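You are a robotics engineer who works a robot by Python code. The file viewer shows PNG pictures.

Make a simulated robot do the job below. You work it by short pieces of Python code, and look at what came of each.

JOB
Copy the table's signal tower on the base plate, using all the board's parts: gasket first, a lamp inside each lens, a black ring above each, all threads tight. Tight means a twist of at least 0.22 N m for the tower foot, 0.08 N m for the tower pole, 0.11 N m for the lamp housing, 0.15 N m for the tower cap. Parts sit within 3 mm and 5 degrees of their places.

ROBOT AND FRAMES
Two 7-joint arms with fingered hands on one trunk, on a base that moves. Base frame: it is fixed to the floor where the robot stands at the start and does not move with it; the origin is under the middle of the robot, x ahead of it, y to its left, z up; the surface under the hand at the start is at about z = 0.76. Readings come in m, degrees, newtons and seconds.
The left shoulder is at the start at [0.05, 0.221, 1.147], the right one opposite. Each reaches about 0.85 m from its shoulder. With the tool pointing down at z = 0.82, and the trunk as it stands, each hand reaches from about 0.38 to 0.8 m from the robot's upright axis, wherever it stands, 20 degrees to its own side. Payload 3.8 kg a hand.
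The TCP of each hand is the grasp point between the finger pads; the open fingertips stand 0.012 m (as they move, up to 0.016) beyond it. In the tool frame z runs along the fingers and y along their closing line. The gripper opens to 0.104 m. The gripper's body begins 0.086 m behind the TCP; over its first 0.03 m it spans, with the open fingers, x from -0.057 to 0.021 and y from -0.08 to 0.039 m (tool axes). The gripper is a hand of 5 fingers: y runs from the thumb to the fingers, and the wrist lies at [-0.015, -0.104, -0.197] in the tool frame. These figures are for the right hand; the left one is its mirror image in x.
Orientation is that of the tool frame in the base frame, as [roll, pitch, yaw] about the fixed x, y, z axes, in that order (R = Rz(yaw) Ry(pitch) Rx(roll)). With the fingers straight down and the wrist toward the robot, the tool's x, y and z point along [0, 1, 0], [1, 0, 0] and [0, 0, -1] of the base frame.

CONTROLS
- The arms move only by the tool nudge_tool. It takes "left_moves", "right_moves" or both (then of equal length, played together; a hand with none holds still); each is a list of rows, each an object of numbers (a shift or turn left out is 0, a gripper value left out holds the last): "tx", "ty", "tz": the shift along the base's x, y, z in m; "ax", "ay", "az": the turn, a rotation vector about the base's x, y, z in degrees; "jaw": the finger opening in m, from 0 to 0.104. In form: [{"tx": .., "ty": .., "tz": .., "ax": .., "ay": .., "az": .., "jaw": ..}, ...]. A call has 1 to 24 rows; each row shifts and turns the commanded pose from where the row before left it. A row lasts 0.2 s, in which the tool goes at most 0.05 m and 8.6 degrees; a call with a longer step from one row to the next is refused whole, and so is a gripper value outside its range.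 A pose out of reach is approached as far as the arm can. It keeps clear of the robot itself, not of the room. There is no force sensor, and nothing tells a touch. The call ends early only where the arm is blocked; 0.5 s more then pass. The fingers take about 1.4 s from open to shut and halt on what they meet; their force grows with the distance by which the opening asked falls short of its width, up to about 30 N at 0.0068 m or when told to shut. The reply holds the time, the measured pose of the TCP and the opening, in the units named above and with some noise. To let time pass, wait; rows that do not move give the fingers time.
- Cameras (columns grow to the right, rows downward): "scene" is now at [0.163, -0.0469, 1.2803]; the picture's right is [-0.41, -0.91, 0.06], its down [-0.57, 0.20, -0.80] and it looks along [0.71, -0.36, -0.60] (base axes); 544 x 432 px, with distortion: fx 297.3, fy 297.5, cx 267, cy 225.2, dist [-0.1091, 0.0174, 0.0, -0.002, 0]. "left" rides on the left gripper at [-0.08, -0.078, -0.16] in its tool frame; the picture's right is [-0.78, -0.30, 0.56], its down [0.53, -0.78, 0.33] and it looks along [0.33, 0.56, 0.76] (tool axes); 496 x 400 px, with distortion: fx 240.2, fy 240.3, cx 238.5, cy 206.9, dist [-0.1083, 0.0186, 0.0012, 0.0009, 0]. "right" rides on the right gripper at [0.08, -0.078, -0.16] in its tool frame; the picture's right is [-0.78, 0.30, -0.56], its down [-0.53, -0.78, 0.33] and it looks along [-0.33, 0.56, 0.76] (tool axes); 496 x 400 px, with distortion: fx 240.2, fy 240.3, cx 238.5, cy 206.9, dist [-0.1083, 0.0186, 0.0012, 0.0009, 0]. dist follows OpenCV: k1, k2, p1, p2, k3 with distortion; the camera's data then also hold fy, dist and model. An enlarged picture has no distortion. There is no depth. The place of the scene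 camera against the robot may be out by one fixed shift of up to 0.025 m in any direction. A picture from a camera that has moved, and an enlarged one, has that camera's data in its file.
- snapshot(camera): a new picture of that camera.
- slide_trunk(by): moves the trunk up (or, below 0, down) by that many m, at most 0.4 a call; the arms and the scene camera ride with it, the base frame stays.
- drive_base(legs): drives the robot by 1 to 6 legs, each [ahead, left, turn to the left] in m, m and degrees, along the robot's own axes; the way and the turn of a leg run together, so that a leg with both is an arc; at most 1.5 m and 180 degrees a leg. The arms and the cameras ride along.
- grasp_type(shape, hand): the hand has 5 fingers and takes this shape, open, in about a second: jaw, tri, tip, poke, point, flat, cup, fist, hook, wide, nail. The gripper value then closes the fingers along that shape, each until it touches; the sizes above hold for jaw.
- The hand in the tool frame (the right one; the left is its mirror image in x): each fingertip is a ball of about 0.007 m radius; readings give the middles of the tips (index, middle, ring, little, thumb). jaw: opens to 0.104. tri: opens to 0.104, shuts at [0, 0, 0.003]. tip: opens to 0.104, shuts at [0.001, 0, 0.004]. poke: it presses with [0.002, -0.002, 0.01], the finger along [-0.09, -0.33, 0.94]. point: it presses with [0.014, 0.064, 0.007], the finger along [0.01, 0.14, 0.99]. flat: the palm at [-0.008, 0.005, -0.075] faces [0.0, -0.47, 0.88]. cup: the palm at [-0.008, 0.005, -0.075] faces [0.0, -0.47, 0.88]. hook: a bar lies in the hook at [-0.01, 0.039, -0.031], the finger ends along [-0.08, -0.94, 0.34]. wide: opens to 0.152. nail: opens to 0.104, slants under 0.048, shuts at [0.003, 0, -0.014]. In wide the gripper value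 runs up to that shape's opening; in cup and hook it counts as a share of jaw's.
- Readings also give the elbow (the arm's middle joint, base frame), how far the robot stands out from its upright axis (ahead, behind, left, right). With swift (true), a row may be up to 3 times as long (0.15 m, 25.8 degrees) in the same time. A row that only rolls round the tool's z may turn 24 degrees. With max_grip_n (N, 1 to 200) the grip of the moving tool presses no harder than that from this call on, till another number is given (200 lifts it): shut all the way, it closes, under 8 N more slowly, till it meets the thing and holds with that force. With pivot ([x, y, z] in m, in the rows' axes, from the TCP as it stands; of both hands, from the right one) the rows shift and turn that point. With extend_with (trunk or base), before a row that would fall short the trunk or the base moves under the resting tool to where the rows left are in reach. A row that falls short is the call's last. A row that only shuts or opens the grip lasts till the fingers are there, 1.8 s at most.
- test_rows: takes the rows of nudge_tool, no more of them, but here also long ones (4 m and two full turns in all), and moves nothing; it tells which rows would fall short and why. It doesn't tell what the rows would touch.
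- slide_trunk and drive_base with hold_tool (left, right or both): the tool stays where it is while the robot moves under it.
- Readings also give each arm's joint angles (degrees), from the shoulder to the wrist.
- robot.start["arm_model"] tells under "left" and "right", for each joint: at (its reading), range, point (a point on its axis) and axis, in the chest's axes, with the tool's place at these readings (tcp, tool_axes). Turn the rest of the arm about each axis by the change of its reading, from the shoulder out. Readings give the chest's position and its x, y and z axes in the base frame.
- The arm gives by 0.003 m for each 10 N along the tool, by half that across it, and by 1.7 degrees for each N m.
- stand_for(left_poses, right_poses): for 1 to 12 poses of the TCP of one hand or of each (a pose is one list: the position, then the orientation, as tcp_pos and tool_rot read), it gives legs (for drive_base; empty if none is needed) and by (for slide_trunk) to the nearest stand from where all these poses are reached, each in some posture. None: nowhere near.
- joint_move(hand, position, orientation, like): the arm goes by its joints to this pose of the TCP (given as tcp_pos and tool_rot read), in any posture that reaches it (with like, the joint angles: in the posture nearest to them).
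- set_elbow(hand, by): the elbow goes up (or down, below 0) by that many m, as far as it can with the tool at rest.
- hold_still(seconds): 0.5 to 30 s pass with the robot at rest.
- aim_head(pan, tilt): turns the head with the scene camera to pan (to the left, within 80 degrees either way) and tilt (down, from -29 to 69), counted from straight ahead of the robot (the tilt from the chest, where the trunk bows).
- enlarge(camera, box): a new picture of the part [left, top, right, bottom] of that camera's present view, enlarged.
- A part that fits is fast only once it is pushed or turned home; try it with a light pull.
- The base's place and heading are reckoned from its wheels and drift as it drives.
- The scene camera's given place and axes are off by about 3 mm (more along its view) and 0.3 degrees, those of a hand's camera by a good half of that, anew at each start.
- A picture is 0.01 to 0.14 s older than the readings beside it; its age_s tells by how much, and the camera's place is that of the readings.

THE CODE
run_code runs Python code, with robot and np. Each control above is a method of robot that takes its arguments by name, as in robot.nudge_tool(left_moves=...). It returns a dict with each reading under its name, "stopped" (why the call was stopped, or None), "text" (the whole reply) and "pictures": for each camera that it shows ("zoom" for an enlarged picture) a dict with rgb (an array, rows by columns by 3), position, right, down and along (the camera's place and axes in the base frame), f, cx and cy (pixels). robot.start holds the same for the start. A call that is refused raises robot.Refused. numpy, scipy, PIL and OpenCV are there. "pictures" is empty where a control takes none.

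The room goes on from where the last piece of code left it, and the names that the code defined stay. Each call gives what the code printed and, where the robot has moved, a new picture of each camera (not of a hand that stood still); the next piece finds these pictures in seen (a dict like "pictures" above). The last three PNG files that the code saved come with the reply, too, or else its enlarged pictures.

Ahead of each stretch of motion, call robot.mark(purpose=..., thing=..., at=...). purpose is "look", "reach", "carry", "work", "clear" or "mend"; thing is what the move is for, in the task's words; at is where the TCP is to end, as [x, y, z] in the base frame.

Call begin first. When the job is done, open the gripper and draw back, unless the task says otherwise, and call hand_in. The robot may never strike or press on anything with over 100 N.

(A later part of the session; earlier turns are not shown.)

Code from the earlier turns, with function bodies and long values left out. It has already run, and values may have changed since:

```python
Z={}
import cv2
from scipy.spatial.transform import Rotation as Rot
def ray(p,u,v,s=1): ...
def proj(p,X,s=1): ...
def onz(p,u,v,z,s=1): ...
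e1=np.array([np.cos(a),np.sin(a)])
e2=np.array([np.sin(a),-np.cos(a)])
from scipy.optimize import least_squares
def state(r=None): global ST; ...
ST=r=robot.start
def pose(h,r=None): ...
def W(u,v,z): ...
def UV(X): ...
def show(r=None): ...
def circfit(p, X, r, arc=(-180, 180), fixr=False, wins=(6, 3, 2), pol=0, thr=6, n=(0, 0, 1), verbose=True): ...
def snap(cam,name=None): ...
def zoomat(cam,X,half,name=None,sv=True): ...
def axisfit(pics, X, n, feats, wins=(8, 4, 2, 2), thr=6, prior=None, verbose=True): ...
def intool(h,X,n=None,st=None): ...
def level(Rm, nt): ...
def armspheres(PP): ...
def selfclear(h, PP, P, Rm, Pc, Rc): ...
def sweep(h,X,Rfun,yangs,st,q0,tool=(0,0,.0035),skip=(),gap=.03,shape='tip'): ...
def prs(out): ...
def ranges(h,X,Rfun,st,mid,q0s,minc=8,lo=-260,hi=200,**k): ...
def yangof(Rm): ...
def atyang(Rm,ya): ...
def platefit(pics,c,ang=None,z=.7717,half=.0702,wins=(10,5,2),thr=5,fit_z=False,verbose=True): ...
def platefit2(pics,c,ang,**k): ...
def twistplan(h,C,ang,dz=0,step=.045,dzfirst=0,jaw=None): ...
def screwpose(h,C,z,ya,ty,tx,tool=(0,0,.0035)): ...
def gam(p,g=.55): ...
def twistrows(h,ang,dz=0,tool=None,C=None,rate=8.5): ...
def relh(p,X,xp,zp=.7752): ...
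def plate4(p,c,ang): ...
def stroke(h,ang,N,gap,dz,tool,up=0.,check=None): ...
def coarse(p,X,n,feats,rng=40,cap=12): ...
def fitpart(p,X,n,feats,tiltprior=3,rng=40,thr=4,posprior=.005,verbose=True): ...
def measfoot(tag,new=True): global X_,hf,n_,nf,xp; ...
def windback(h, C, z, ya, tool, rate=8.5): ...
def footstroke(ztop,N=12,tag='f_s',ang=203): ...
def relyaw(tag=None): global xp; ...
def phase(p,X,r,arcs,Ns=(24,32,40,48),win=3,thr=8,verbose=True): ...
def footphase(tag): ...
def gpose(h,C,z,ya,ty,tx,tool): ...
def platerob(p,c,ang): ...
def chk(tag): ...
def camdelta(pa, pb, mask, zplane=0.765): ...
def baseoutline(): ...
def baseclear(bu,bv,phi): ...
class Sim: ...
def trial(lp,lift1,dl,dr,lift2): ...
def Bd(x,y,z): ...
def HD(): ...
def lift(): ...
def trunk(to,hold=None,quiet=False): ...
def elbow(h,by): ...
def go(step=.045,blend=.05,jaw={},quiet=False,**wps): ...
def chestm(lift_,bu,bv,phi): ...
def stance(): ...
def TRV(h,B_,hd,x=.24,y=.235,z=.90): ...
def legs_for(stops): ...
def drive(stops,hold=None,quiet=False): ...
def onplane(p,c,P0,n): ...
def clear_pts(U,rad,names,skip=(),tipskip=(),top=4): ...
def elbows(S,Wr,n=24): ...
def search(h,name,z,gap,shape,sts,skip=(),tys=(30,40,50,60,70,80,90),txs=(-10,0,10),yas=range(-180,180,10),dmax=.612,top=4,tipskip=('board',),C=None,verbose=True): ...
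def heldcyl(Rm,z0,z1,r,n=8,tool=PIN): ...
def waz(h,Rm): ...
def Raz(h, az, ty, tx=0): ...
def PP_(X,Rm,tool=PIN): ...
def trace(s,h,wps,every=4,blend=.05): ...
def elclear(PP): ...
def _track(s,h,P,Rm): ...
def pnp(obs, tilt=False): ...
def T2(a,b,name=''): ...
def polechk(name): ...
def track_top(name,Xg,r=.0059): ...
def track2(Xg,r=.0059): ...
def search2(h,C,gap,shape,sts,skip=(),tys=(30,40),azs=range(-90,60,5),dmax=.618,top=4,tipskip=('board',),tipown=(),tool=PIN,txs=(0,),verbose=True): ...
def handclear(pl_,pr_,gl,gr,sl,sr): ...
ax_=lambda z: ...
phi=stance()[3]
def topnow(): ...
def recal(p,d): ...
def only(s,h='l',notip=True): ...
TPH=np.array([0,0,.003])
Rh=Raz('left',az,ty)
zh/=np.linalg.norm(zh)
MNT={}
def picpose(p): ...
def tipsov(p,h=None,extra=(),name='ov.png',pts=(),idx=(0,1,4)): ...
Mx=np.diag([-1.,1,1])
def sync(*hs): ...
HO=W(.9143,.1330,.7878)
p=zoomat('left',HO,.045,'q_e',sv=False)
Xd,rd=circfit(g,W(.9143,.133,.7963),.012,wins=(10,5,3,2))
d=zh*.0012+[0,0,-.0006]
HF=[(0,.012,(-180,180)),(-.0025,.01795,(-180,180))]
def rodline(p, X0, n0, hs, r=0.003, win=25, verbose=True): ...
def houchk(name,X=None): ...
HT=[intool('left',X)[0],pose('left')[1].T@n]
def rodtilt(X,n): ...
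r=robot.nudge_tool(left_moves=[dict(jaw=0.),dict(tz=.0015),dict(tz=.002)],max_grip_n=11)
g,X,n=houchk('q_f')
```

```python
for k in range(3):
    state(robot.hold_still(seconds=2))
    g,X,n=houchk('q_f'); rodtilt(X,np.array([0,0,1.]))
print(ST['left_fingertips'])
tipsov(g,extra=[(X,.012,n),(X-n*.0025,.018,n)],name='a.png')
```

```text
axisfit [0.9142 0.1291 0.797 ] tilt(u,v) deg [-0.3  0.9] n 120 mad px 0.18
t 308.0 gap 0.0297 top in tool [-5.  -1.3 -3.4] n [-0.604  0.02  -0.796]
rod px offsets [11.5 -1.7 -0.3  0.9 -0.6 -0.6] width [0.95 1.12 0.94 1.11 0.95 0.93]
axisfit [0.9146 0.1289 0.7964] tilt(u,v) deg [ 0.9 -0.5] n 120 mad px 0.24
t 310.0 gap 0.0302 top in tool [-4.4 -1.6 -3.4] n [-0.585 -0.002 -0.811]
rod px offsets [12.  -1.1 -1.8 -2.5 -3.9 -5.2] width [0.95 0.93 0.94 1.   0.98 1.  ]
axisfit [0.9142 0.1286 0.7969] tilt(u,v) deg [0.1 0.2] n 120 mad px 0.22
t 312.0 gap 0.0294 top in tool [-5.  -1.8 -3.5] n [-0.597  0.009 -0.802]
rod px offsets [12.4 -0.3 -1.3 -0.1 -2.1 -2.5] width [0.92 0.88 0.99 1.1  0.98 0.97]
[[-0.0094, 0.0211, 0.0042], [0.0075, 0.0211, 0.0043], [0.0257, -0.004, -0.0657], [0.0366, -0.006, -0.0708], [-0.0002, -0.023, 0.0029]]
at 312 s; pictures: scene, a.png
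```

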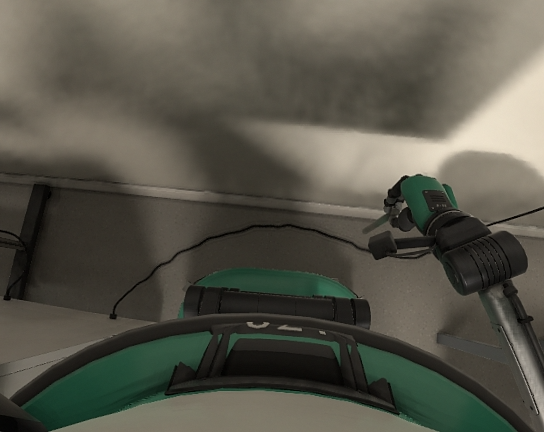

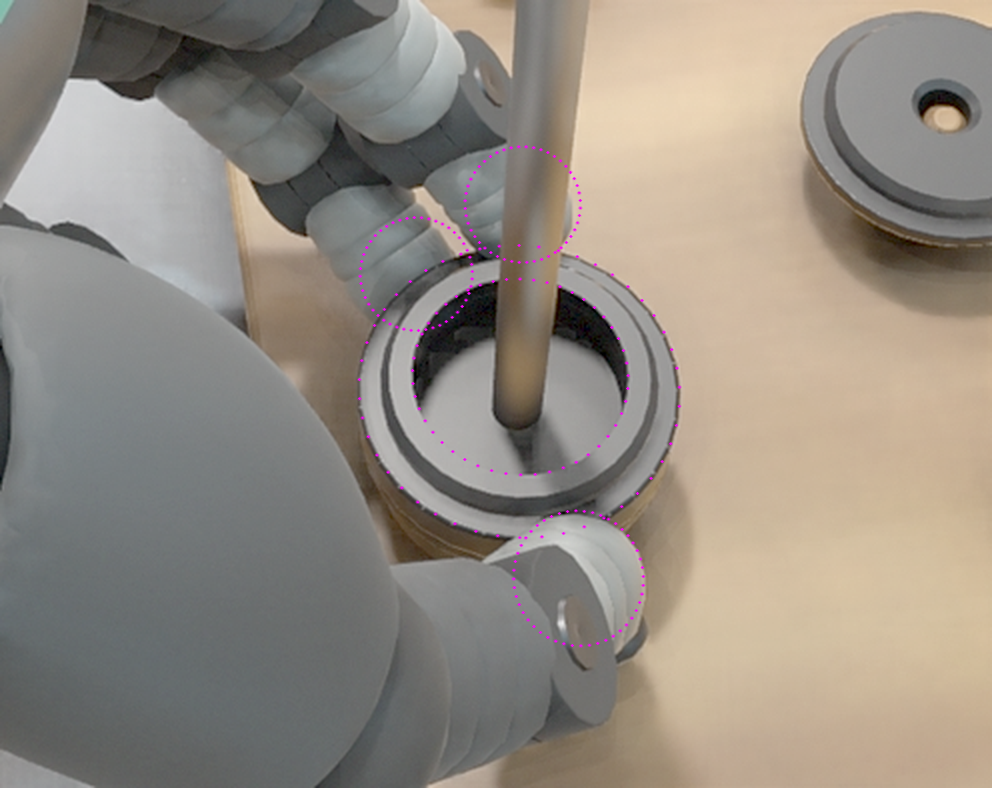

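```python
sync('left'); P,Rm=pose('left')
go(left=[(P+[0,0,.016],Rm)],step=.008,quiet=True)
g,X,n=houchk('q_f'); rodtilt(X,np.array([0,0,1.])); tipsov(g,extra=[(X,.012,n),(X-n*.0025,.018,n)],name='a.png'); show()
```

```text
axisfit [0.9142 0.129  0.815 ] tilt(u,v) deg [-1.7  0.8] n 123 mad px 0.16
t 313.0 gap 0.0294 top in tool [-5.2 -1.9 -3.6] n [-0.623  0.016 -0.782]
rod px offsets [12.3  0.8  1.3  2.5  3.9  6. ] width [0.95 0.9  0.96 0.92 0.94 0.91]
left uvz [0.9165 0.1307 0.809 ] rot [179.63145489528642, 36.79165932648885, -26.884005452942848] gap 0.0294 q [8.2, 62.2, 94.8, 36.8, -39.2, -70.8, 110.5] elbow [ 1.3558 -0.0106  0.9341]
right uvz [ 2.0364 -0.2838  0.6041] rot [179.8, -0.2, 149.6] gap 0.0052 q [-30.1, 25.3, -9.0, 138.8, -5.6, -54.8, 27.9] elbow [2.1991 0.1174 0.8361]
t 313.0 base uv [1.8547 0.0425] hd 57.7 chest [2.0137, -0.8592, 1.0549] pitch 15.5 trunk [-0.135, 0.321] out [0.372, 0.39, 0.96, 0.409] stopped None
at 313 s; pictures: scene, left, a.png
```

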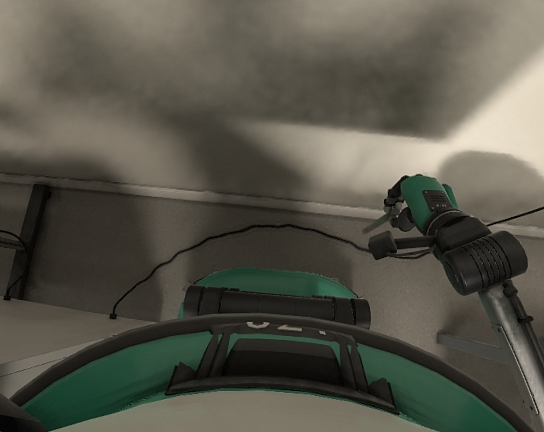

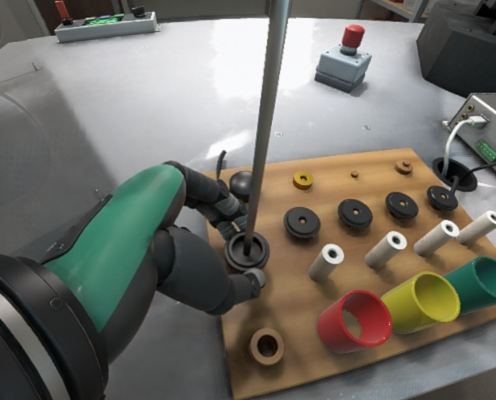

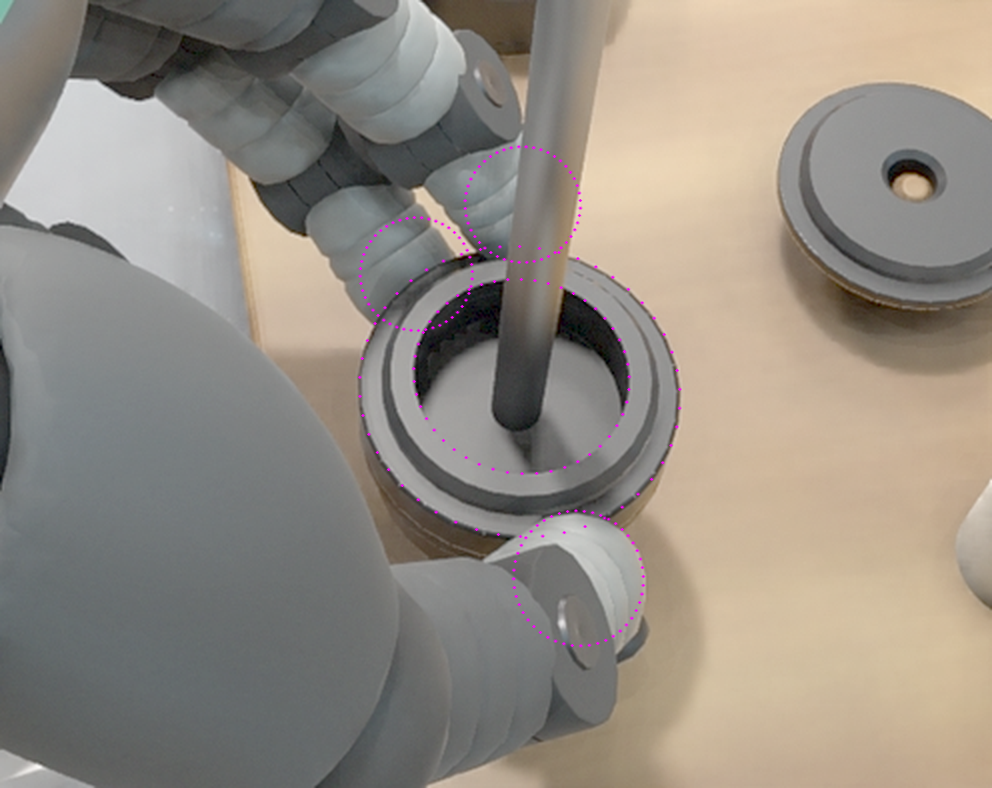

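```python
for k in range(4):
    state(robot.hold_still(seconds=1.3))
    g,X,n=houchk('q_f'); rodtilt(X,np.array([0,0,1.]))
tipsov(g,extra=[(X,.012,n),(X-n*.0025,.018,n)],name='a.png')
```

```text
axisfit [0.9142 0.1283 0.8144] tilt(u,v) deg [5.  1.1] n 77 mad px 0.40
t 314.3 gap 0.0297 top in tool [-4.7 -2.6 -3.1] n [-0.529  0.036 -0.848]
rod px offsets [ 1.3  2.9  4.7  8.3 11.9  0.6] width [0.95 0.88 0.94 0.88 0.88 1.1 ]
axisfit [0.915  0.1272 0.8159] tilt(u,v) deg [4.3 3.3] n 75 mad px 0.40
t 315.6 gap 0.03 top in tool [-4.8 -3.6 -4.9] n [-0.543  0.072 -0.837]
rod px offsets [ 2.   4.7  7.3 12.   4.8  8.9] width [0.94 0.89 0.92 0.88 0.88 0.96]
axisfit [0.9146 0.1277 0.8172] tilt(u,v) deg [-4.7  1.6] n 67 mad px 0.42
t 316.9 gap 0.029 top in tool [-5.9 -3.1 -5.6] n [-0.664  0.022 -0.747]
rod px offsets [  4.5   8.   11.8   8.6   9.8 -12.3] width [1.11 0.89 1.1  1.02 0.97 1.09]
axisfit [0.9147 0.1277 0.8173] tilt(u,v) deg [-4.9  2. ] n 69 mad px 0.60
t 318.2 gap 0.029 top in tool [-6.  -3.2 -5.7] n [-0.667  0.03  -0.744]
rod px offsets [ 4.5  8.5 12.4  9.  10.4 -3. ] width [1.11 0.94 1.08 1.12 0.89 0.91]
at 318 s; pictures: scene, a.png
```

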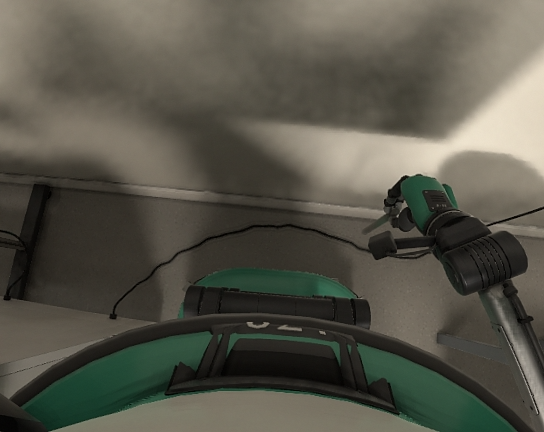

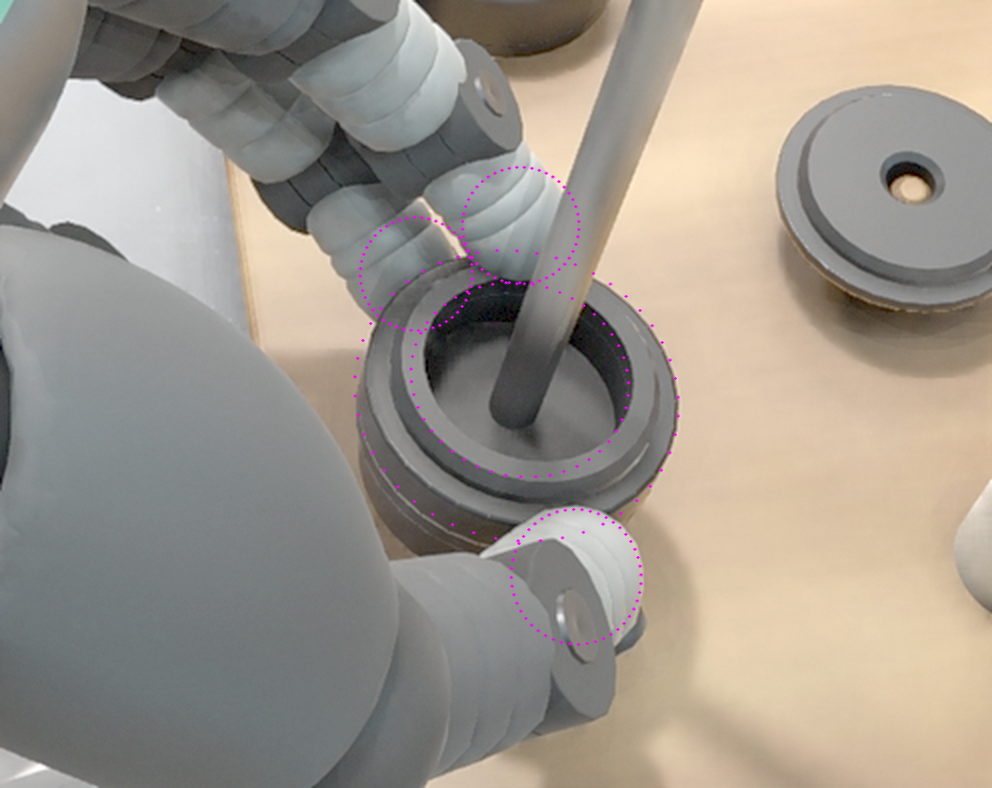

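```python
p=snap('left','q_h'); P,Rm=picpose(p); pz=zoomat('left',P,.045,'q_i',sv=False); g=gam(pz,.5)
n0=Rot.from_rotvec(np.radians(12)*np.cross([0,0,1.],-np.r_[e1,0])).apply([0,0,1.])
X0=onz(g,530,382,.815,2)
X,n=axisfit([g],X0,n0,HF,wins=(10,6,4,2,2),prior=(.005,8))
o=rodline(p,X,n,np.linspace(.02,.13,6),win=12)
print('top in tool',Rm.T@(X-P),Rm.T@n,ST['left_fingertips'])
tipsov(g,extra=[(X,.012,n),(X-n*.0025,.018,n),(X-n*.022,.016,n)],name='a.png')
```

```text
axisfit [0.9136 0.1286 0.815 ] tilt(u,v) deg [-7.9 -5.4] n 74 mad px 0.41
[[  0.02 251.95 236.77  19.25  -2.     1.  ]
 [  0.04 257.47 221.06  49.8   -4.52   0.89]
 [  0.06 263.4  200.44  27.81  -8.92   1.11]
 [  0.09 274.6  175.24  47.2  -10.76   0.88]
 [  0.11 287.78 140.07  52.83 -15.38   0.88]
 [  0.13 319.    97.37  10.97  -7.28   0.88]]
top in tool [-0.0056 -0.0024 -0.0031] [-0.6908 -0.1056 -0.7153] [[-0.0085, 0.0183, 0.0034], [0.0075, 0.0211, 0.0043], [0.0257, -0.004, -0.0657], [0.0366, -0.006, -0.0708], [-0.0001, -0.0228, 0.0027]]
at 318 s; pictures: q_h.png, a.png
```

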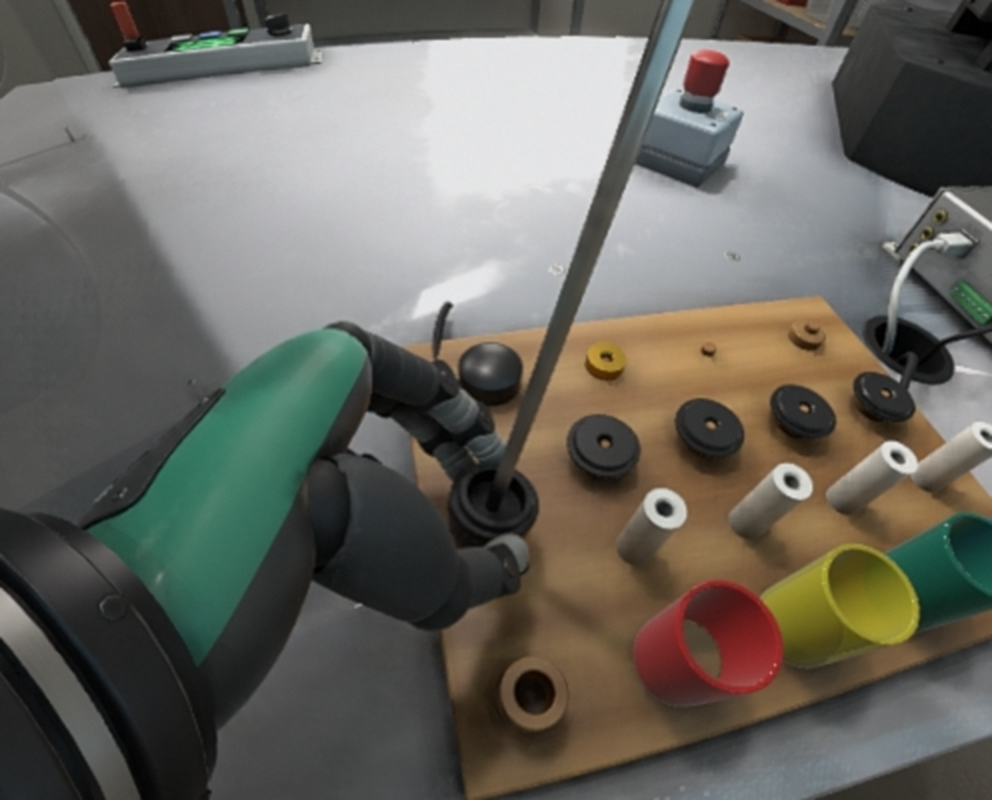

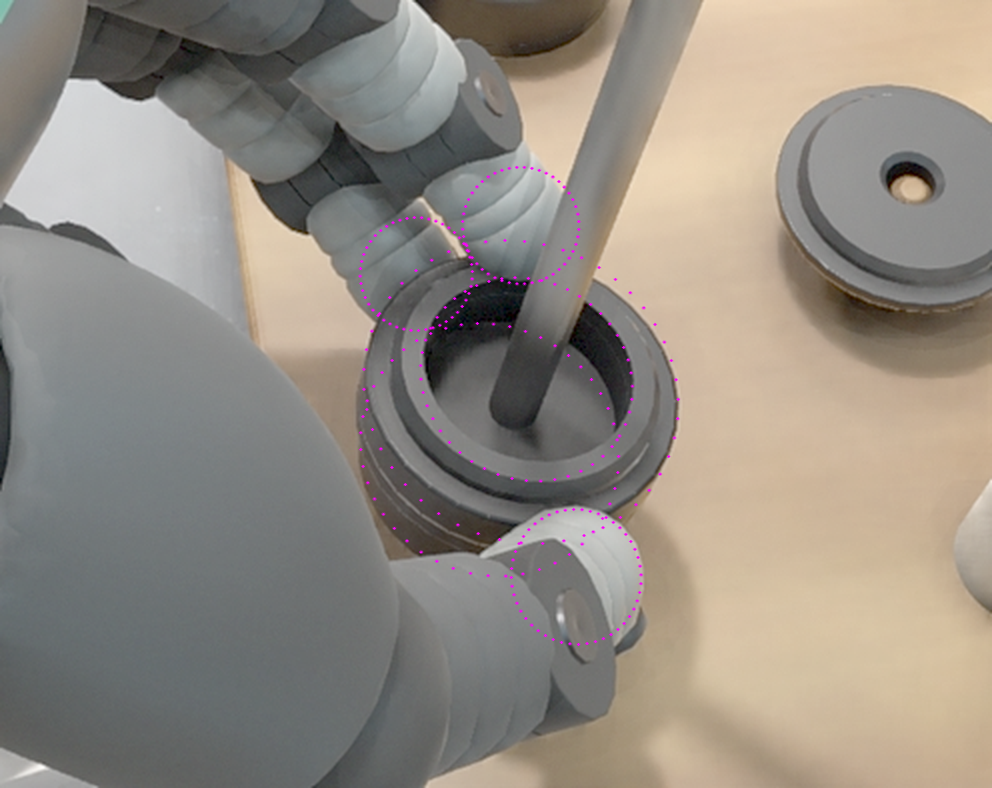

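```python
def manfit(X,n,rims=(),lines=(),pts=()):
    # rims: (pic,h,r,[px]); lines: (pic,[px]) on the axis; pts: (pic,h,px)
    def f(x):
        nn=np.r_[x[3:5],1.];nn/=np.linalg.norm(nn);out=[]
        for p,h_,r_,px in rims:
            C=x[:3]+nn*h_
            for c in px:
                o,d=ray(p,*c,2); Q=o+d*((C-o)@nn)/(d@nn); out.append((np.linalg.norm(Q-C)-r_)*1e3)
        for p,px in lines:
            for c in px:
                o,d=ray(p,*c,2); w=np.cross(d,nn); out.append((x[:3]-o)@w/np.linalg.norm(w)*1e3)
        for p,h_,c in pts:
            o,d=ray(p,*c,2); out+=list(np.cross(x[:3]+nn*h_-o,d)*1e3)
        return np.array(out)
    s=least_squares(f,np.r_[X,n[:2]/n[2]],x_scale=[.001]*3+[.02]*2); X=s.x[:3]; n=np.r_[s.x[3:],1.]; n/=np.linalg.norm(n)
    print('manfit',UV(X),'tilt',np.degrees([n[:2]@e1,n[:2]@e2]).round(1),'res',np.abs(s.fun).max().round(2)); return X,n
X,n=manfit(X0,n0,rims=[(g,0,.012,[(425,360),(500,283),(633,385),(555,461),(450,420),(600,447),(590,312),(450,305)]),(g,-.0025,.018,[(678,400),(560,518),(372,370),(430,478),(640,310)])],lines=[(Z['q_h'],[(560,325),(600,220),(640,110),(678,5)])],pts=[(g,-.0095,(513,409))])
X,n=axisfit([g],X,n,HF,wins=(3,2,2),prior=(.003,3))
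o=rodline(Z['q_h'],X,n,np.linspace(.04,.16,7),win=5)
print('top in tool',Rm.T@(X-P),Rm.T@n)
T=P+np.array(ST['left_fingertips'])@Rm.T
for i in (0,1,4): d=T[i]-X; print(i,'height',round(d@n*1e3,1),'radius',round(np.linalg.norm(d-(d@n)*n)*1e3,1))
tipsov(g,extra=[(X,.012,n),(X-n*.0025,.018,n),(X-n*.022,.016,n)],name='a.png')
```

```text
manfit [0.9123 0.1321 0.8097] tilt [-9.8  4.3] res 0.62
axisfit [0.9131 0.1298 0.8148] tilt(u,v) deg [-10.9   5.3] n 127 mad px 0.25
[[  0.04 260.46 213.27  45.76  -0.91   0.91]
 [  0.06 268.59 191.43  52.16  -1.23   0.95]
 [  0.08 278.46 165.07  59.1   -1.5    0.96]
 [  0.1  290.51 132.92  74.67  -1.74   0.96]
 [  0.12 305.    93.35  93.47  -2.21   0.97]
 [  0.14 322.76  44.66  91.48  -2.69   0.98]]
top in tool [-0.0059 -0.0012 -0.0026] [-0.7453  0.0736 -0.6626]
0 height -0.6 radius 20.6
1 height -12.9 radius 23.7
4 height -9.4 radius 20.9
at 318 s; pictures: a.png
```

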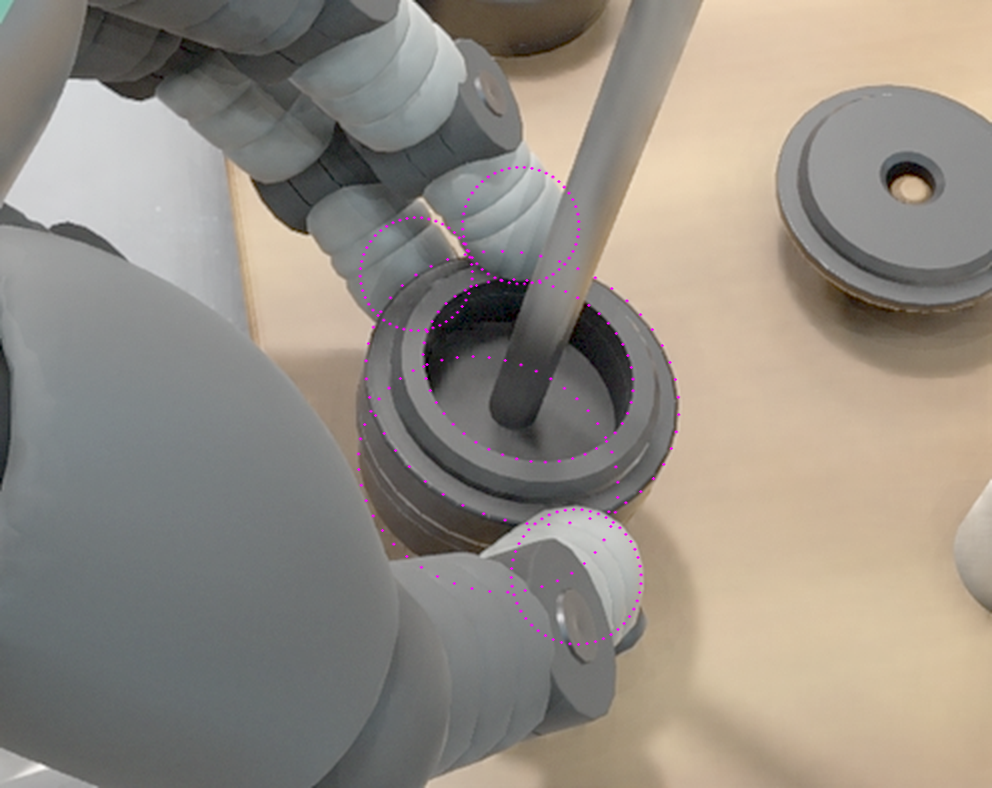

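```python
robot.mark(purpose='mend',thing='lamp housing',at=W(1.0,.03,.812).tolist())
HT=[Rm.T@(X-P),Rm.T@n]; sync('left'); P,Rm=pose('left')
def lean(Rm,nt,du,dv):
    # smallest turn of Rm that gives the held axis nt the lean (du,dv) in degrees
    n=Rm@nt; t=np.r_[e1*np.tan(np.radians(du))+e2*np.tan(np.radians(dv)),1.]; t/=np.linalg.norm(t); ax=np.cross(n,t); s=np.linalg.norm(ax); return Rot.from_rotvec(ax/s*np.arcsin(s)).as_matrix()@Rm
R1=lean(Rm,HT[1],4,0); R2=lean(Rm,HT[1],9,0); C0=P+Rm@TPH
WM=[PP_(C0+W(.006,0,.002)-W(0,0,0),R1,TPH),PP_(W(.955,.105,.812),R1,TPH),PP_(W(1.0,.03,.812),R2,TPH)]
s=Sim(held={'left':(np.array([HT[0]+HT[1]*t for t in np.linspace(0,.214,12)]+[HT[0]-HT[1]*.008]),np.r_[np.full(12,.003),.019])},gap=.03,shape='tri',skip=('housing','rod')); s.arms('m',blend=.02,left=WM); only(s).rep(6)
if min(v[0] for v in s.worst.values()) if s.worst else 1:
    go(left=WM,step=.025,blend=.02,quiet=True)
def houfit(name='q_i',show_=True):
    global HT
    p=snap('left'); P,Rm=picpose(p); g=gam(zoomat('left',P,.045,name,sv=False),.5); best=None
    for a in (0,-6,6,-12,12,-20,-28):
        Rr=Rot.from_rotvec([0,np.radians(a),0]); c=np.array([0,0,.003])
        X0=P+Rm@(c+Rr.apply(HT[0]-c)); n0=Rm@Rr.apply(HT[1])
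        try: X,n=fitpart(g,X0,n0,HF,tiltprior=6,rng=14,verbose=False)
        except Exception as e: continue
        o=rodline(p,X,n,np.linspace(.035,.11,6),win=4,verbose=False)
        sc=np.median(o[:,3])/(1+np.abs(o[:,4]).mean()) if len(o) else 0
        if best is None or sc>best[0]: best=(sc,X,n,o)
    sc,X,n,o=best; HT=[Rm.T@(X-P),Rm.T@n]; T=P+np.array(ST['left_fingertips'])@Rm.T
    print('t',ST['time'],'score %.0f'%sc,'top',(HT[0]*1e3).round(1),'rel tilt %.1f %.1f'%(np.degrees(np.arctan2(-HT[1][0],-HT[1][2])),np.degrees(np.arcsin(HT[1][1]))),'lean',np.degrees([n[:2]@e1,n[:2]@e2]).round(1),'tip heights',((T[[0,1,4]]-X)@n*1e3).round(1),'rod px',o[:,4].round(1))
    if show_: tipsov(g,extra=[(X,.012,n),(X-n*.0025,.018,n)],name='a.png')
    return X,n
X,n=houfit()
```

```text
err 0.0000 [(-12.4, 'table', 'l', 'elbow', 'm'), (16.5, 'board', 'l', 'held', 'm'), (24.9, 'dash', 'l', 'fore', 'm'), (31.4, 'hood', 'l', 'held', 'm'), (61.4, 'cord', '', 'base', 'm'), (77.5, 'screen', 'l', 'shoulder', 'm')]
   left [ 15.  29.  76.  85. -50. -78. 125.] el uv [ 1.46 -0.04  0.8 ] body [0.09 0.39]
   right [-30.  25.  -9. 139.  -6. -55.  28.] el uv [2.2  0.12 0.84] body [-0.08 -0.34]
t 320.9 score 24 top [-5.6 -1.  -2.4] rel tilt 48.7 5.0 lean [9.3 1.1] tip heights [  0.1 -13.1  -9.3] rod px [-0.4 -0.6 -0.8 -1.7 -0.9 -1. ]
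at 321 s; pictures: scene, left, a.png
```

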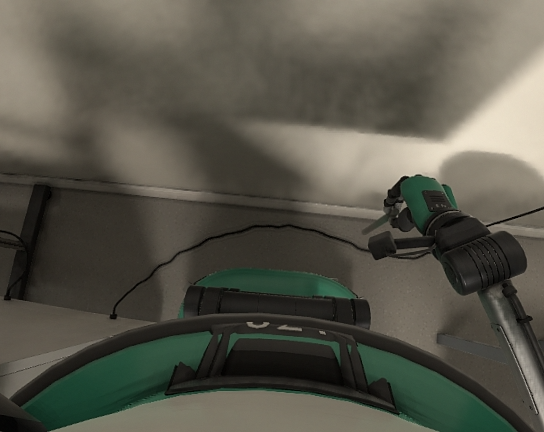

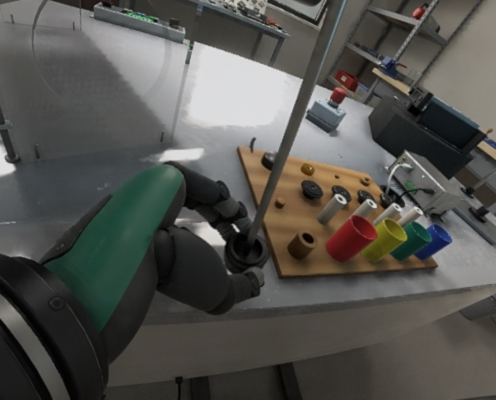

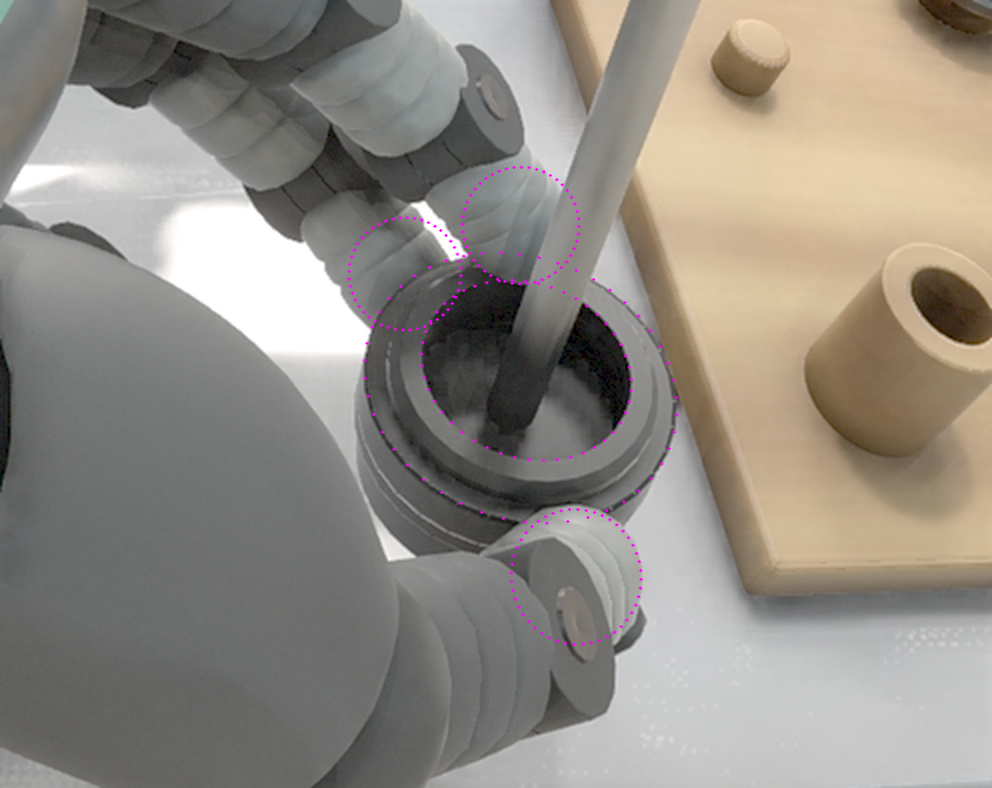

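```python
show()
s=Sim(held={'left':(np.array([HT[0]+HT[1]*t for t in np.linspace(0,.214,12)]+[HT[0]-HT[1]*.008]),np.r_[np.full(12,.003),.019])},gap=.03,shape='tri',skip=('housing','rod')); s.trunk('tr',.1,hold=('left',)); s.rep(6)
```

```text
left uvz [1.0007 0.0306 0.8143] rot [175.1, 57.6, -29.5] gap 0.0282 q [14.7, 29.0, 76.3, 84.7, -50.0, -77.9, 125.6] elbow [ 1.4619 -0.0375  0.8034]
right uvz [ 2.0364 -0.2844  0.6035] rot [179.8, -0.3, 149.6] gap 0.0054 q [-30.1, 25.3, -9.0, 138.6, -5.6, -54.7, 27.9] elbow [2.199  0.114  0.8364]
t 320.9 base uv [1.8545 0.0426] hd 57.7 chest [2.0141, -0.859, 1.0547] pitch 15.4 trunk [-0.135, 0.321] out [0.371, 0.39, 0.87, 0.409] stopped None
  err 0.0002 [(0.5, 'table', 'l', 'elbow', 'tr'), (37.0, 'screen', 'l', 'upper', 'tr'), (47.5, 'board', 'l', 'held', 'tr'), (52.1, 'self', 'r', '', 'tr'), (58.0, 'polesock', 'l', 'held', 'tr'), (61.4, 'cord', '', 'base', 'tr')]
   left [ 12.  33.  66.  38. -68. -64. 166.] el uv [ 1.45 -0.02  1.03] body [0.07 0.4 ]
   right [-28.  25. -12. 128.  -1. -58.  27.] el uv [2.2  0.12 1.01] body [-0.09 -0.34]
at 321 s; pictures: none, as the robot has not moved
```

```python
robot.mark(purpose='carry',thing='lamp housing',at=W(.2447,.187,.97).tolist())
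trunk(.03,hold='left')
X,n=houfit(show_=False)
for k in range(2):
    state(robot.hold_still(seconds=2.5)); X,n=houfit(show_=(k==1))
```

```text
left uvz [1.0017 0.0303 0.8118] rot [175.0, 57.4, -29.7] gap 0.0284 q [10.5, 27.0, 70.1, 62.4, -60.1, -69.0, 148.0] elbow [ 1.4737 -0.0172  0.9342]
right uvz [ 2.035  -0.2835  0.7225] rot [179.7, -0.3, 149.6] gap 0.0039 q [-29.7, 17.5, -8.1, 131.0, -1.8, -56.7, 18.6] elbow [2.1627 0.1328 0.9349]
t 323.4 base uv [1.8547 0.0425] hd 57.7 chest [1.9893, -0.8965, 1.184] pitch 6.1 trunk [-0.255, 0.201] out [0.371, 0.39, 0.87, 0.368] stopped None
t 323.4 score 21 top [-5.7 -1.7 -2.2] rel tilt 51.7 3.7 lean [5.8 0.2] tip heights [  0.1 -12.1 -10.3] rod px [-0.3 -0.7 -0.7 -0.9 -0.6 -0.1]
t 325.9 score 16 top [-6.2 -1.6 -2.3] rel tilt 51.5 3.6 lean [6.  0.1] tip heights [ -0.6 -12.7  -9.4] rod px [-0.6 -1.  -1.1 -1.5 -1.3 -1.2]
t 328.4 score 16 top [-6.3 -1.  -2.4] rel tilt 51.4 5.1 lean [6.4 1.6] tip heights [ -0.3 -13.3  -9.2] rod px [-0.8 -1.1 -1.3 -1.4 -1.6 -1.4]
at 328 s; pictures: scene, right, a.png
```

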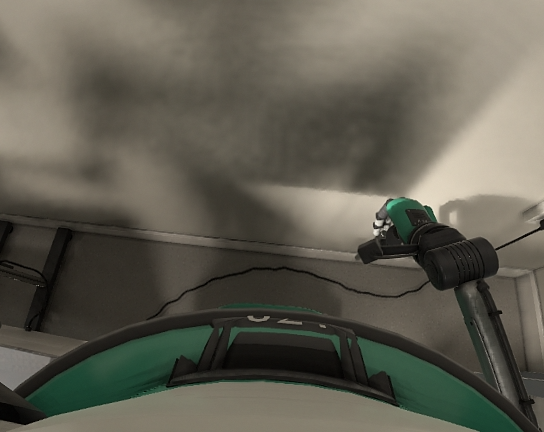

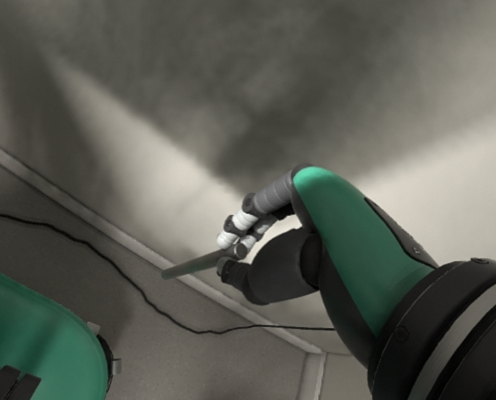

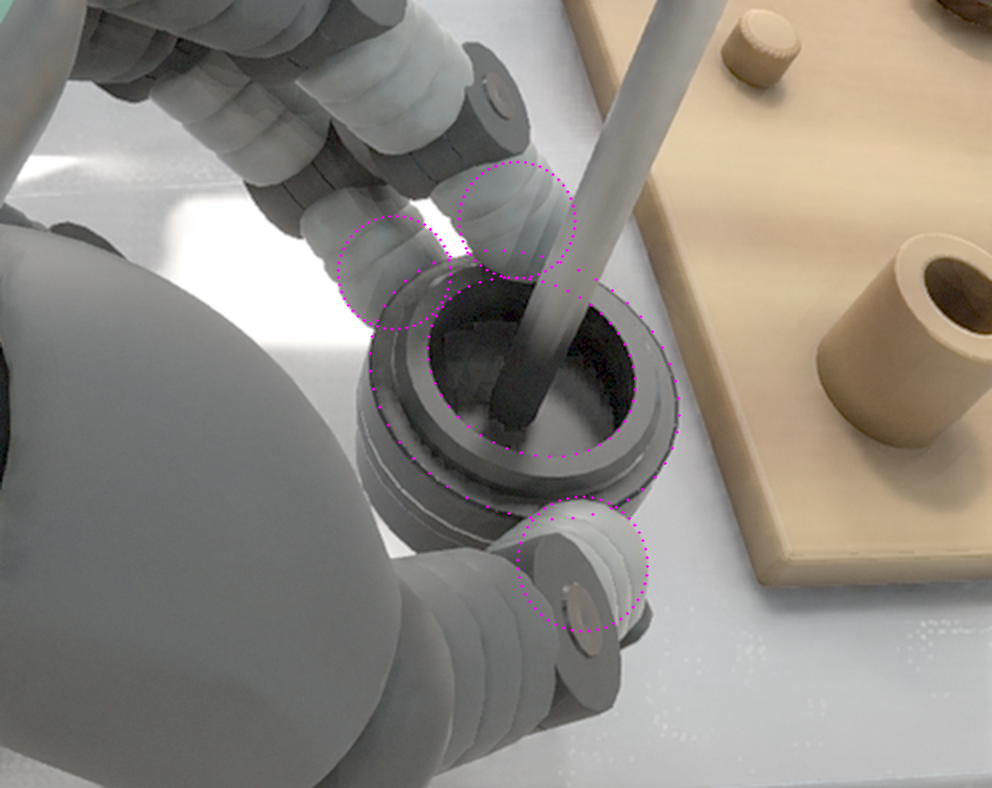

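```python
sync('left'); P,Rm=pose('left')
def heldhou(): return {'left':(np.array([HT[0]+HT[1]*t for t in np.linspace(0,.214,12)]+[HT[0]-HT[1]*.005]),np.r_[np.full(12,.003),.018])}
PEG=W(.9143,.1330,.7963)
def hpose(Xtop,az): 
    Rv=level(Rm,HT[1]); Rv=Rot.from_euler('z',waz('left',Rv)-az,degrees=True).as_matrix()@Rv; return (Xtop-Rv@HT[0],Rv)
print(waz('left',Rm))
for bu,bv,lf,az0,az2,ty2 in [(1.8547,.0425,-.09,-44,-44,31),(1.83,.0425,-.09,-48,-52,30),(1.825,.035,-.09,-50,-55,30),(1.825,.035,-.11,-50,-55,28),(1.82,.035,-.07,-50,-58,30)]:
    s=Sim(held=heldhou(),gap=.03,shape='tri',skip=('housing','rod')); print('==',bu,bv,lf,az0,az2,ty2)
    s.trunk('t1',-.03,hold=('left',)); s.arms('a',left=[hpose(W(.955,.10,.82),az0),hpose(PEG+[0,0,.014],az0)]); s.trunk('t2',lf,hold=('left',)); s.drive('d',bu,bv,phi,hold=('left',)); s.arms('down',left=[hpose(PEG,az0)]); only(s).rep(5)
    s.held={}; s.gap=.046; s.skip=('housing',); R2=Raz('left',az2,ty2); s.arms('re',left=[PP_(PEG-[0,0,.0102],R2,TPH)]); s.arms('up',left=[PP_(PEG+[0,0,.002],R2,TPH)]); only(s).rep(5)
```

```text
-40.502049941089275
== 1.8547 0.0425 -0.09 -44 -44 31
  err 0.0002 [(1.3, 'board', 'l', 'held', 'down'), (13.1, 'polesock', 'l', 'thumb', 'down'), (13.3, 'table', 'l', 'held', 'down'), (28.3, 'dash', 'l', 'fore', 'a'), (32.0, 'ring4', 'l', 'held', 'down')]
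   left [  7.  50.  88.  48. -45. -64. 127.] el uv [ 1.39 -0.    0.88] body [0.06 0.46]
   right [-31.  18.  -7. 139.  -4. -54.  19.] el uv [2.16 0.13 0.83] body [-0.1  -0.31]
  err 0.0001 [(6.1, 'dash', 'l', 'fore', 'up'), (7.8, 'polesock', 'l', 'thumb', 're'), (61.4, 'cord', '', 'base', 're'), (182.5, 'wall', '', 'head', 're'), (190.6, 'screen', '', 'head', 're')]
   left [  4.  65.  99.  32. -34. -69. 102.] el uv [ 1.35 -0.01  0.95] body [0.06 0.5 ]
   right [-31.  18.  -7. 139.  -4. -54.  19.] el uv [2.16 0.13 0.83] body [-0.1  -0.31]
== 1.83 0.0425 -0.09 -48 -52 30
  err 0.0001 [(1.3, 'board', 'l', 'held', 'down'), (10.3, 'polesock', 'l', 'thumb', 'down'), (13.3, 'table', 'l', 'held', 'down'), (29.2, 'dash', 'l', 'fore', 'a'), (32.0, 'ring4', 'l', 'held', 'down')]
   left [  9.  46.  88.  55. -48. -69. 126.] el uv [ 1.38 -0.01  0.86] body [0.07 0.45]
   right [-31.  18.  -7. 139.  -4. -54.  19.] el uv [2.14 0.13 0.83] body [-0.1  -0.31]
  err 0.0001 [(5.4, 'polesock', 'l', 'thumb', 're'), (18.3, 'dash', 'l', 'fore', 'up'), (50.9, 'cab', '', 'base', 're'), (165.9, 'screen', '', 'head', 're'), (182.5, 'wall', '', 'head', 're')]
   left [  9.  61.  96.  40. -39. -78. 105.] el uv [ 1.34 -0.01  0.93] body [0.07 0.49]
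   right [-31.  18.  -7. 139.  -4. -54.  19.] el uv [2.14 0.13 0.83] body [-0.1  -0.31]
== 1.825 0.035 -0.09 -50 -55 30
  err 0.0001 [(1.3, 'board', 'l', 'held', 'down'), (9.0, 'polesock', 'l', 'thumb', 'down'), (13.3, 'table', 'l', 'held', 'down'), (30.0, 'dash', 'l', 'fore', 'a'), (32.0, 'ring4', 'l', 'held', 'down')]
   left [  9.  46.  88.  55. -49. -71. 127.] el uv [ 1.37 -0.02  0.86] body [0.07 0.45]
   right [-31.  18.  -7. 139.  -4. -54.  19.] el uv [2.13 0.12 0.83] body [-0.1  -0.31]
  err 0.0001 [(4.4, 'polesock', 'l', 'thumb', 're'), (24.2, 'dash', 'l', 'fore', 'up'), (44.0, 'cord', '', 'base', 're'), (160.9, 'screen', '', 'head', 're'), (175.0, 'wall', '', 'head', 're')]
   left [  9.  62.  97.  38. -40. -79. 107.] el uv [ 1.33 -0.02  0.93] body [0.07 0.49]
   right [-31.  18.  -7. 139.  -4. -54.  19.] el uv [2.13 0.12 0.83] body [-0.1  -0.31]
== 1.825 0.035 -0.11 -50 -55 28
  err 0.0001 [(1.3, 'board', 'l', 'held', 'down'), (9.0, 'polesock', 'l', 'thumb', 'down'), (13.3, 'table', 'l', 'held', 'down'), (30.0, 'dash', 'l', 'fore', 'a'), (31.9, 'ring4', 'l', 'held', 'down')]
   left [  9.  46.  90.  58. -47. -72. 124.] el uv [ 1.37 -0.02  0.84] body [0.07 0.45]
   right [-32.  17.  -6. 141.  -5. -53.  19.] el uv [2.13 0.12 0.82] body [-0.1  -0.31]
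  err 0.0001 [(4.4, 'polesock', 'l', 'thumb', 're'), (16.6, 'rod', 'l', 'palm', 'up'), (44.0, 'cord', '', 'base', 're'), (156.5, 'wall', '', 'head', 're'), (160.3, 'screen', '', 'head', 're')]
   left [  8.  65. 101.  38. -39. -81. 102.] el uv [ 1.33 -0.02  0.92] body [0.07 0.5 ]
   right [-32.  17.  -6. 141.  -5. -53.  19.] el uv [2.13 0.12 0.82] body [-0.1  -0.31]
== 1.82 0.035 -0.07 -50 -58 30
  err 0.0001 [(1.3, 'board', 'l', 'held', 'down'), (9.0, 'polesock', 'l', 'thumb', 'down'), (13.3, 'table', 'l', 'held', 'down'), (30.0, 'dash', 'l', 'fore', 'a'), (32.0, 'ring4', 'l', 'held', 'down')]
   left [  8.  44.  87.  54. -50. -70. 130.] el uv [ 1.37 -0.01  0.88] body [0.06 0.44]
   right [-31.  18.  -7. 137.  -4. -55.  19.] el uv [2.13 0.12 0.85] body [-0.1  -0.31]
  err 0.0001 [(4.2, 'polesock', 'l', 'thumb', 're'), (22.7, 'dash', 'l', 'fore', 'up'), (42.8, 'cord', '', 'base', 're'), (156.4, 'screen', '', 'head', 're'), (191.2, 'wall', '', 'head', 're')]
   left [ 10.  62.  94.  35. -43. -79. 113.] el uv [ 1.33 -0.02  0.96] body [0.07 0.49]
   right [-31.  18.  -7. 137.  -4. -55.  19.] el uv [2.13 0.12 0.85] body [-0.1  -0.31]
at 328 s; pictures: none, as the robot has not moved
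```

```python
robot.mark(purpose='mend',thing='lamp housing',at=W(.9143,.133,.79).tolist())
def ok(s,lim=0):
    m=min(v[0] for k,v in s.worst.items() if k[0]!='self'); s.rep(5); return m>lim
s=Sim(held=heldhou(),gap=.03,shape='tri',skip=('housing','rod')); s.drive('d',1.826,.036,phi); s.trunk('t',-.072,hold=('left',)); s.arms('a',left=[hpose(W(.955,.10,.822),-48),hpose(PEG+W(.03,0,.022)-W(0,0,0),-50)])
if ok(only(s),2):
    drive([(1.826,.036,phi)]); trunk(-.072,hold='left')
    X,n=houfit(show_=False); sync('left'); P,Rm=pose('left')
    go(left=[hpose(W(.958,.095,.822),-48),hpose(PEG+W(.034,-.003,.022)-W(0,0,0),-50)],step=.022,blend=.03)
    X,n=houfit(show_=False); zoomat('left',PEG+W(.015,0,-.01)-W(0,0,0),.04,'q_j')
```

```text
err 0.0001 [(1.1, 'table', 'l', 'elbow', 't'), (17.0, 'polesock', 'l', 'held', 'a'), (18.0, 'screen', 'l', 'shoulder', 't'), (23.3, 'board', 'l', 'held', 'a'), (23.3, 'hood', 'l', 'held', 'a')]
   left [  8.  38.  87.  67. -48. -74. 124.] el uv [ 1.4  -0.01  0.85] body [0.06 0.43]
   right [-31.  18.  -7. 137.  -4. -55.  19.] el uv [2.13 0.13 0.85] body [-0.1  -0.31]
at 328 s; pictures: none, as the robot has not moved
```

```python
drive([(1.826,.036,phi)]); trunk(-.072,hold='left')
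X,n=houfit(show_=False); sync('left'); P,Rm=pose('left')
go(left=[hpose(W(.958,.095,.822),-48),hpose(PEG+W(.034,-.003,.022)-W(0,0,0),-50)],step=.022,blend=.03)
X,n=houfit(show_=False); zoomat('left',PEG+W(.015,0,-.01)-W(0,0,0),.04,'q_j')
```

```text
stance [  0.03    1.829   0.037 -92.035] t 329.9 None
left uvz [0.9726 0.0228 0.8124] rot [175.3, 57.4, -29.4] gap 0.0286 q [13.4, 27.9, 75.1, 82.5, -51.0, -76.8, 128.7] elbow [ 1.4398 -0.0351  0.8225]
right uvz [ 2.0064 -0.2898  0.6217] rot [179.8, -0.3, 149.6] gap 0.0054 q [-31.4, 13.7, -5.8, 137.3, -3.2, -54.5, 14.7] elbow [2.1156 0.1284 0.8435]
t 332.1 base uv [1.8291 0.0372] hd 58.0 chest [1.9891, -0.8434, 1.0757] pitch 13.8 trunk [-0.153, 0.303] out [0.372, 0.389, 0.87, 0.346] stopped None
t 332.1 score 11 top [-5.8 -1.3 -2.4] rel tilt 50.9 4.1 lean [6.5 0.7] tip heights [  0.7 -13.2  -9.6] rod px [-0.5 -0.5 -0.8 -0.9 -0.5 -4.2]
left uvz [0.9476 0.129  0.8125] rot [172.9, 50.9, -24.3] gap 0.0287 q [9.3, 38.0, 87.4, 68.2, -49.1, -74.7, 123.2] elbow [ 1.3977 -0.0124  0.854 ]
right uvz [ 2.0063 -0.2916  0.622 ] rot [179.8, -0.2, 149.6] gap 0.0061 q [-31.4, 13.7, -5.8, 137.2, -3.2, -54.4, 14.7] elbow [2.115  0.1314 0.8456]
t 334.0 base uv [1.8291 0.0372] hd 58.0 chest [1.989, -0.8435, 1.0757] pitch 13.7 trunk [-0.153, 0.303] out [0.372, 0.389, 0.9, 0.346] stopped None
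t 334.0 score 35 top [-5.5 -1.1 -2.1] rel tilt 52.5 2.9 lean [-1.7 -1.1] tip heights [  0.9 -13.4  -9.9] rod px [-1.2 -0.6 -1.3 -1.6 -1.6 -2.1]
at 334 s; pictures: scene, right, left, q_j.png
```

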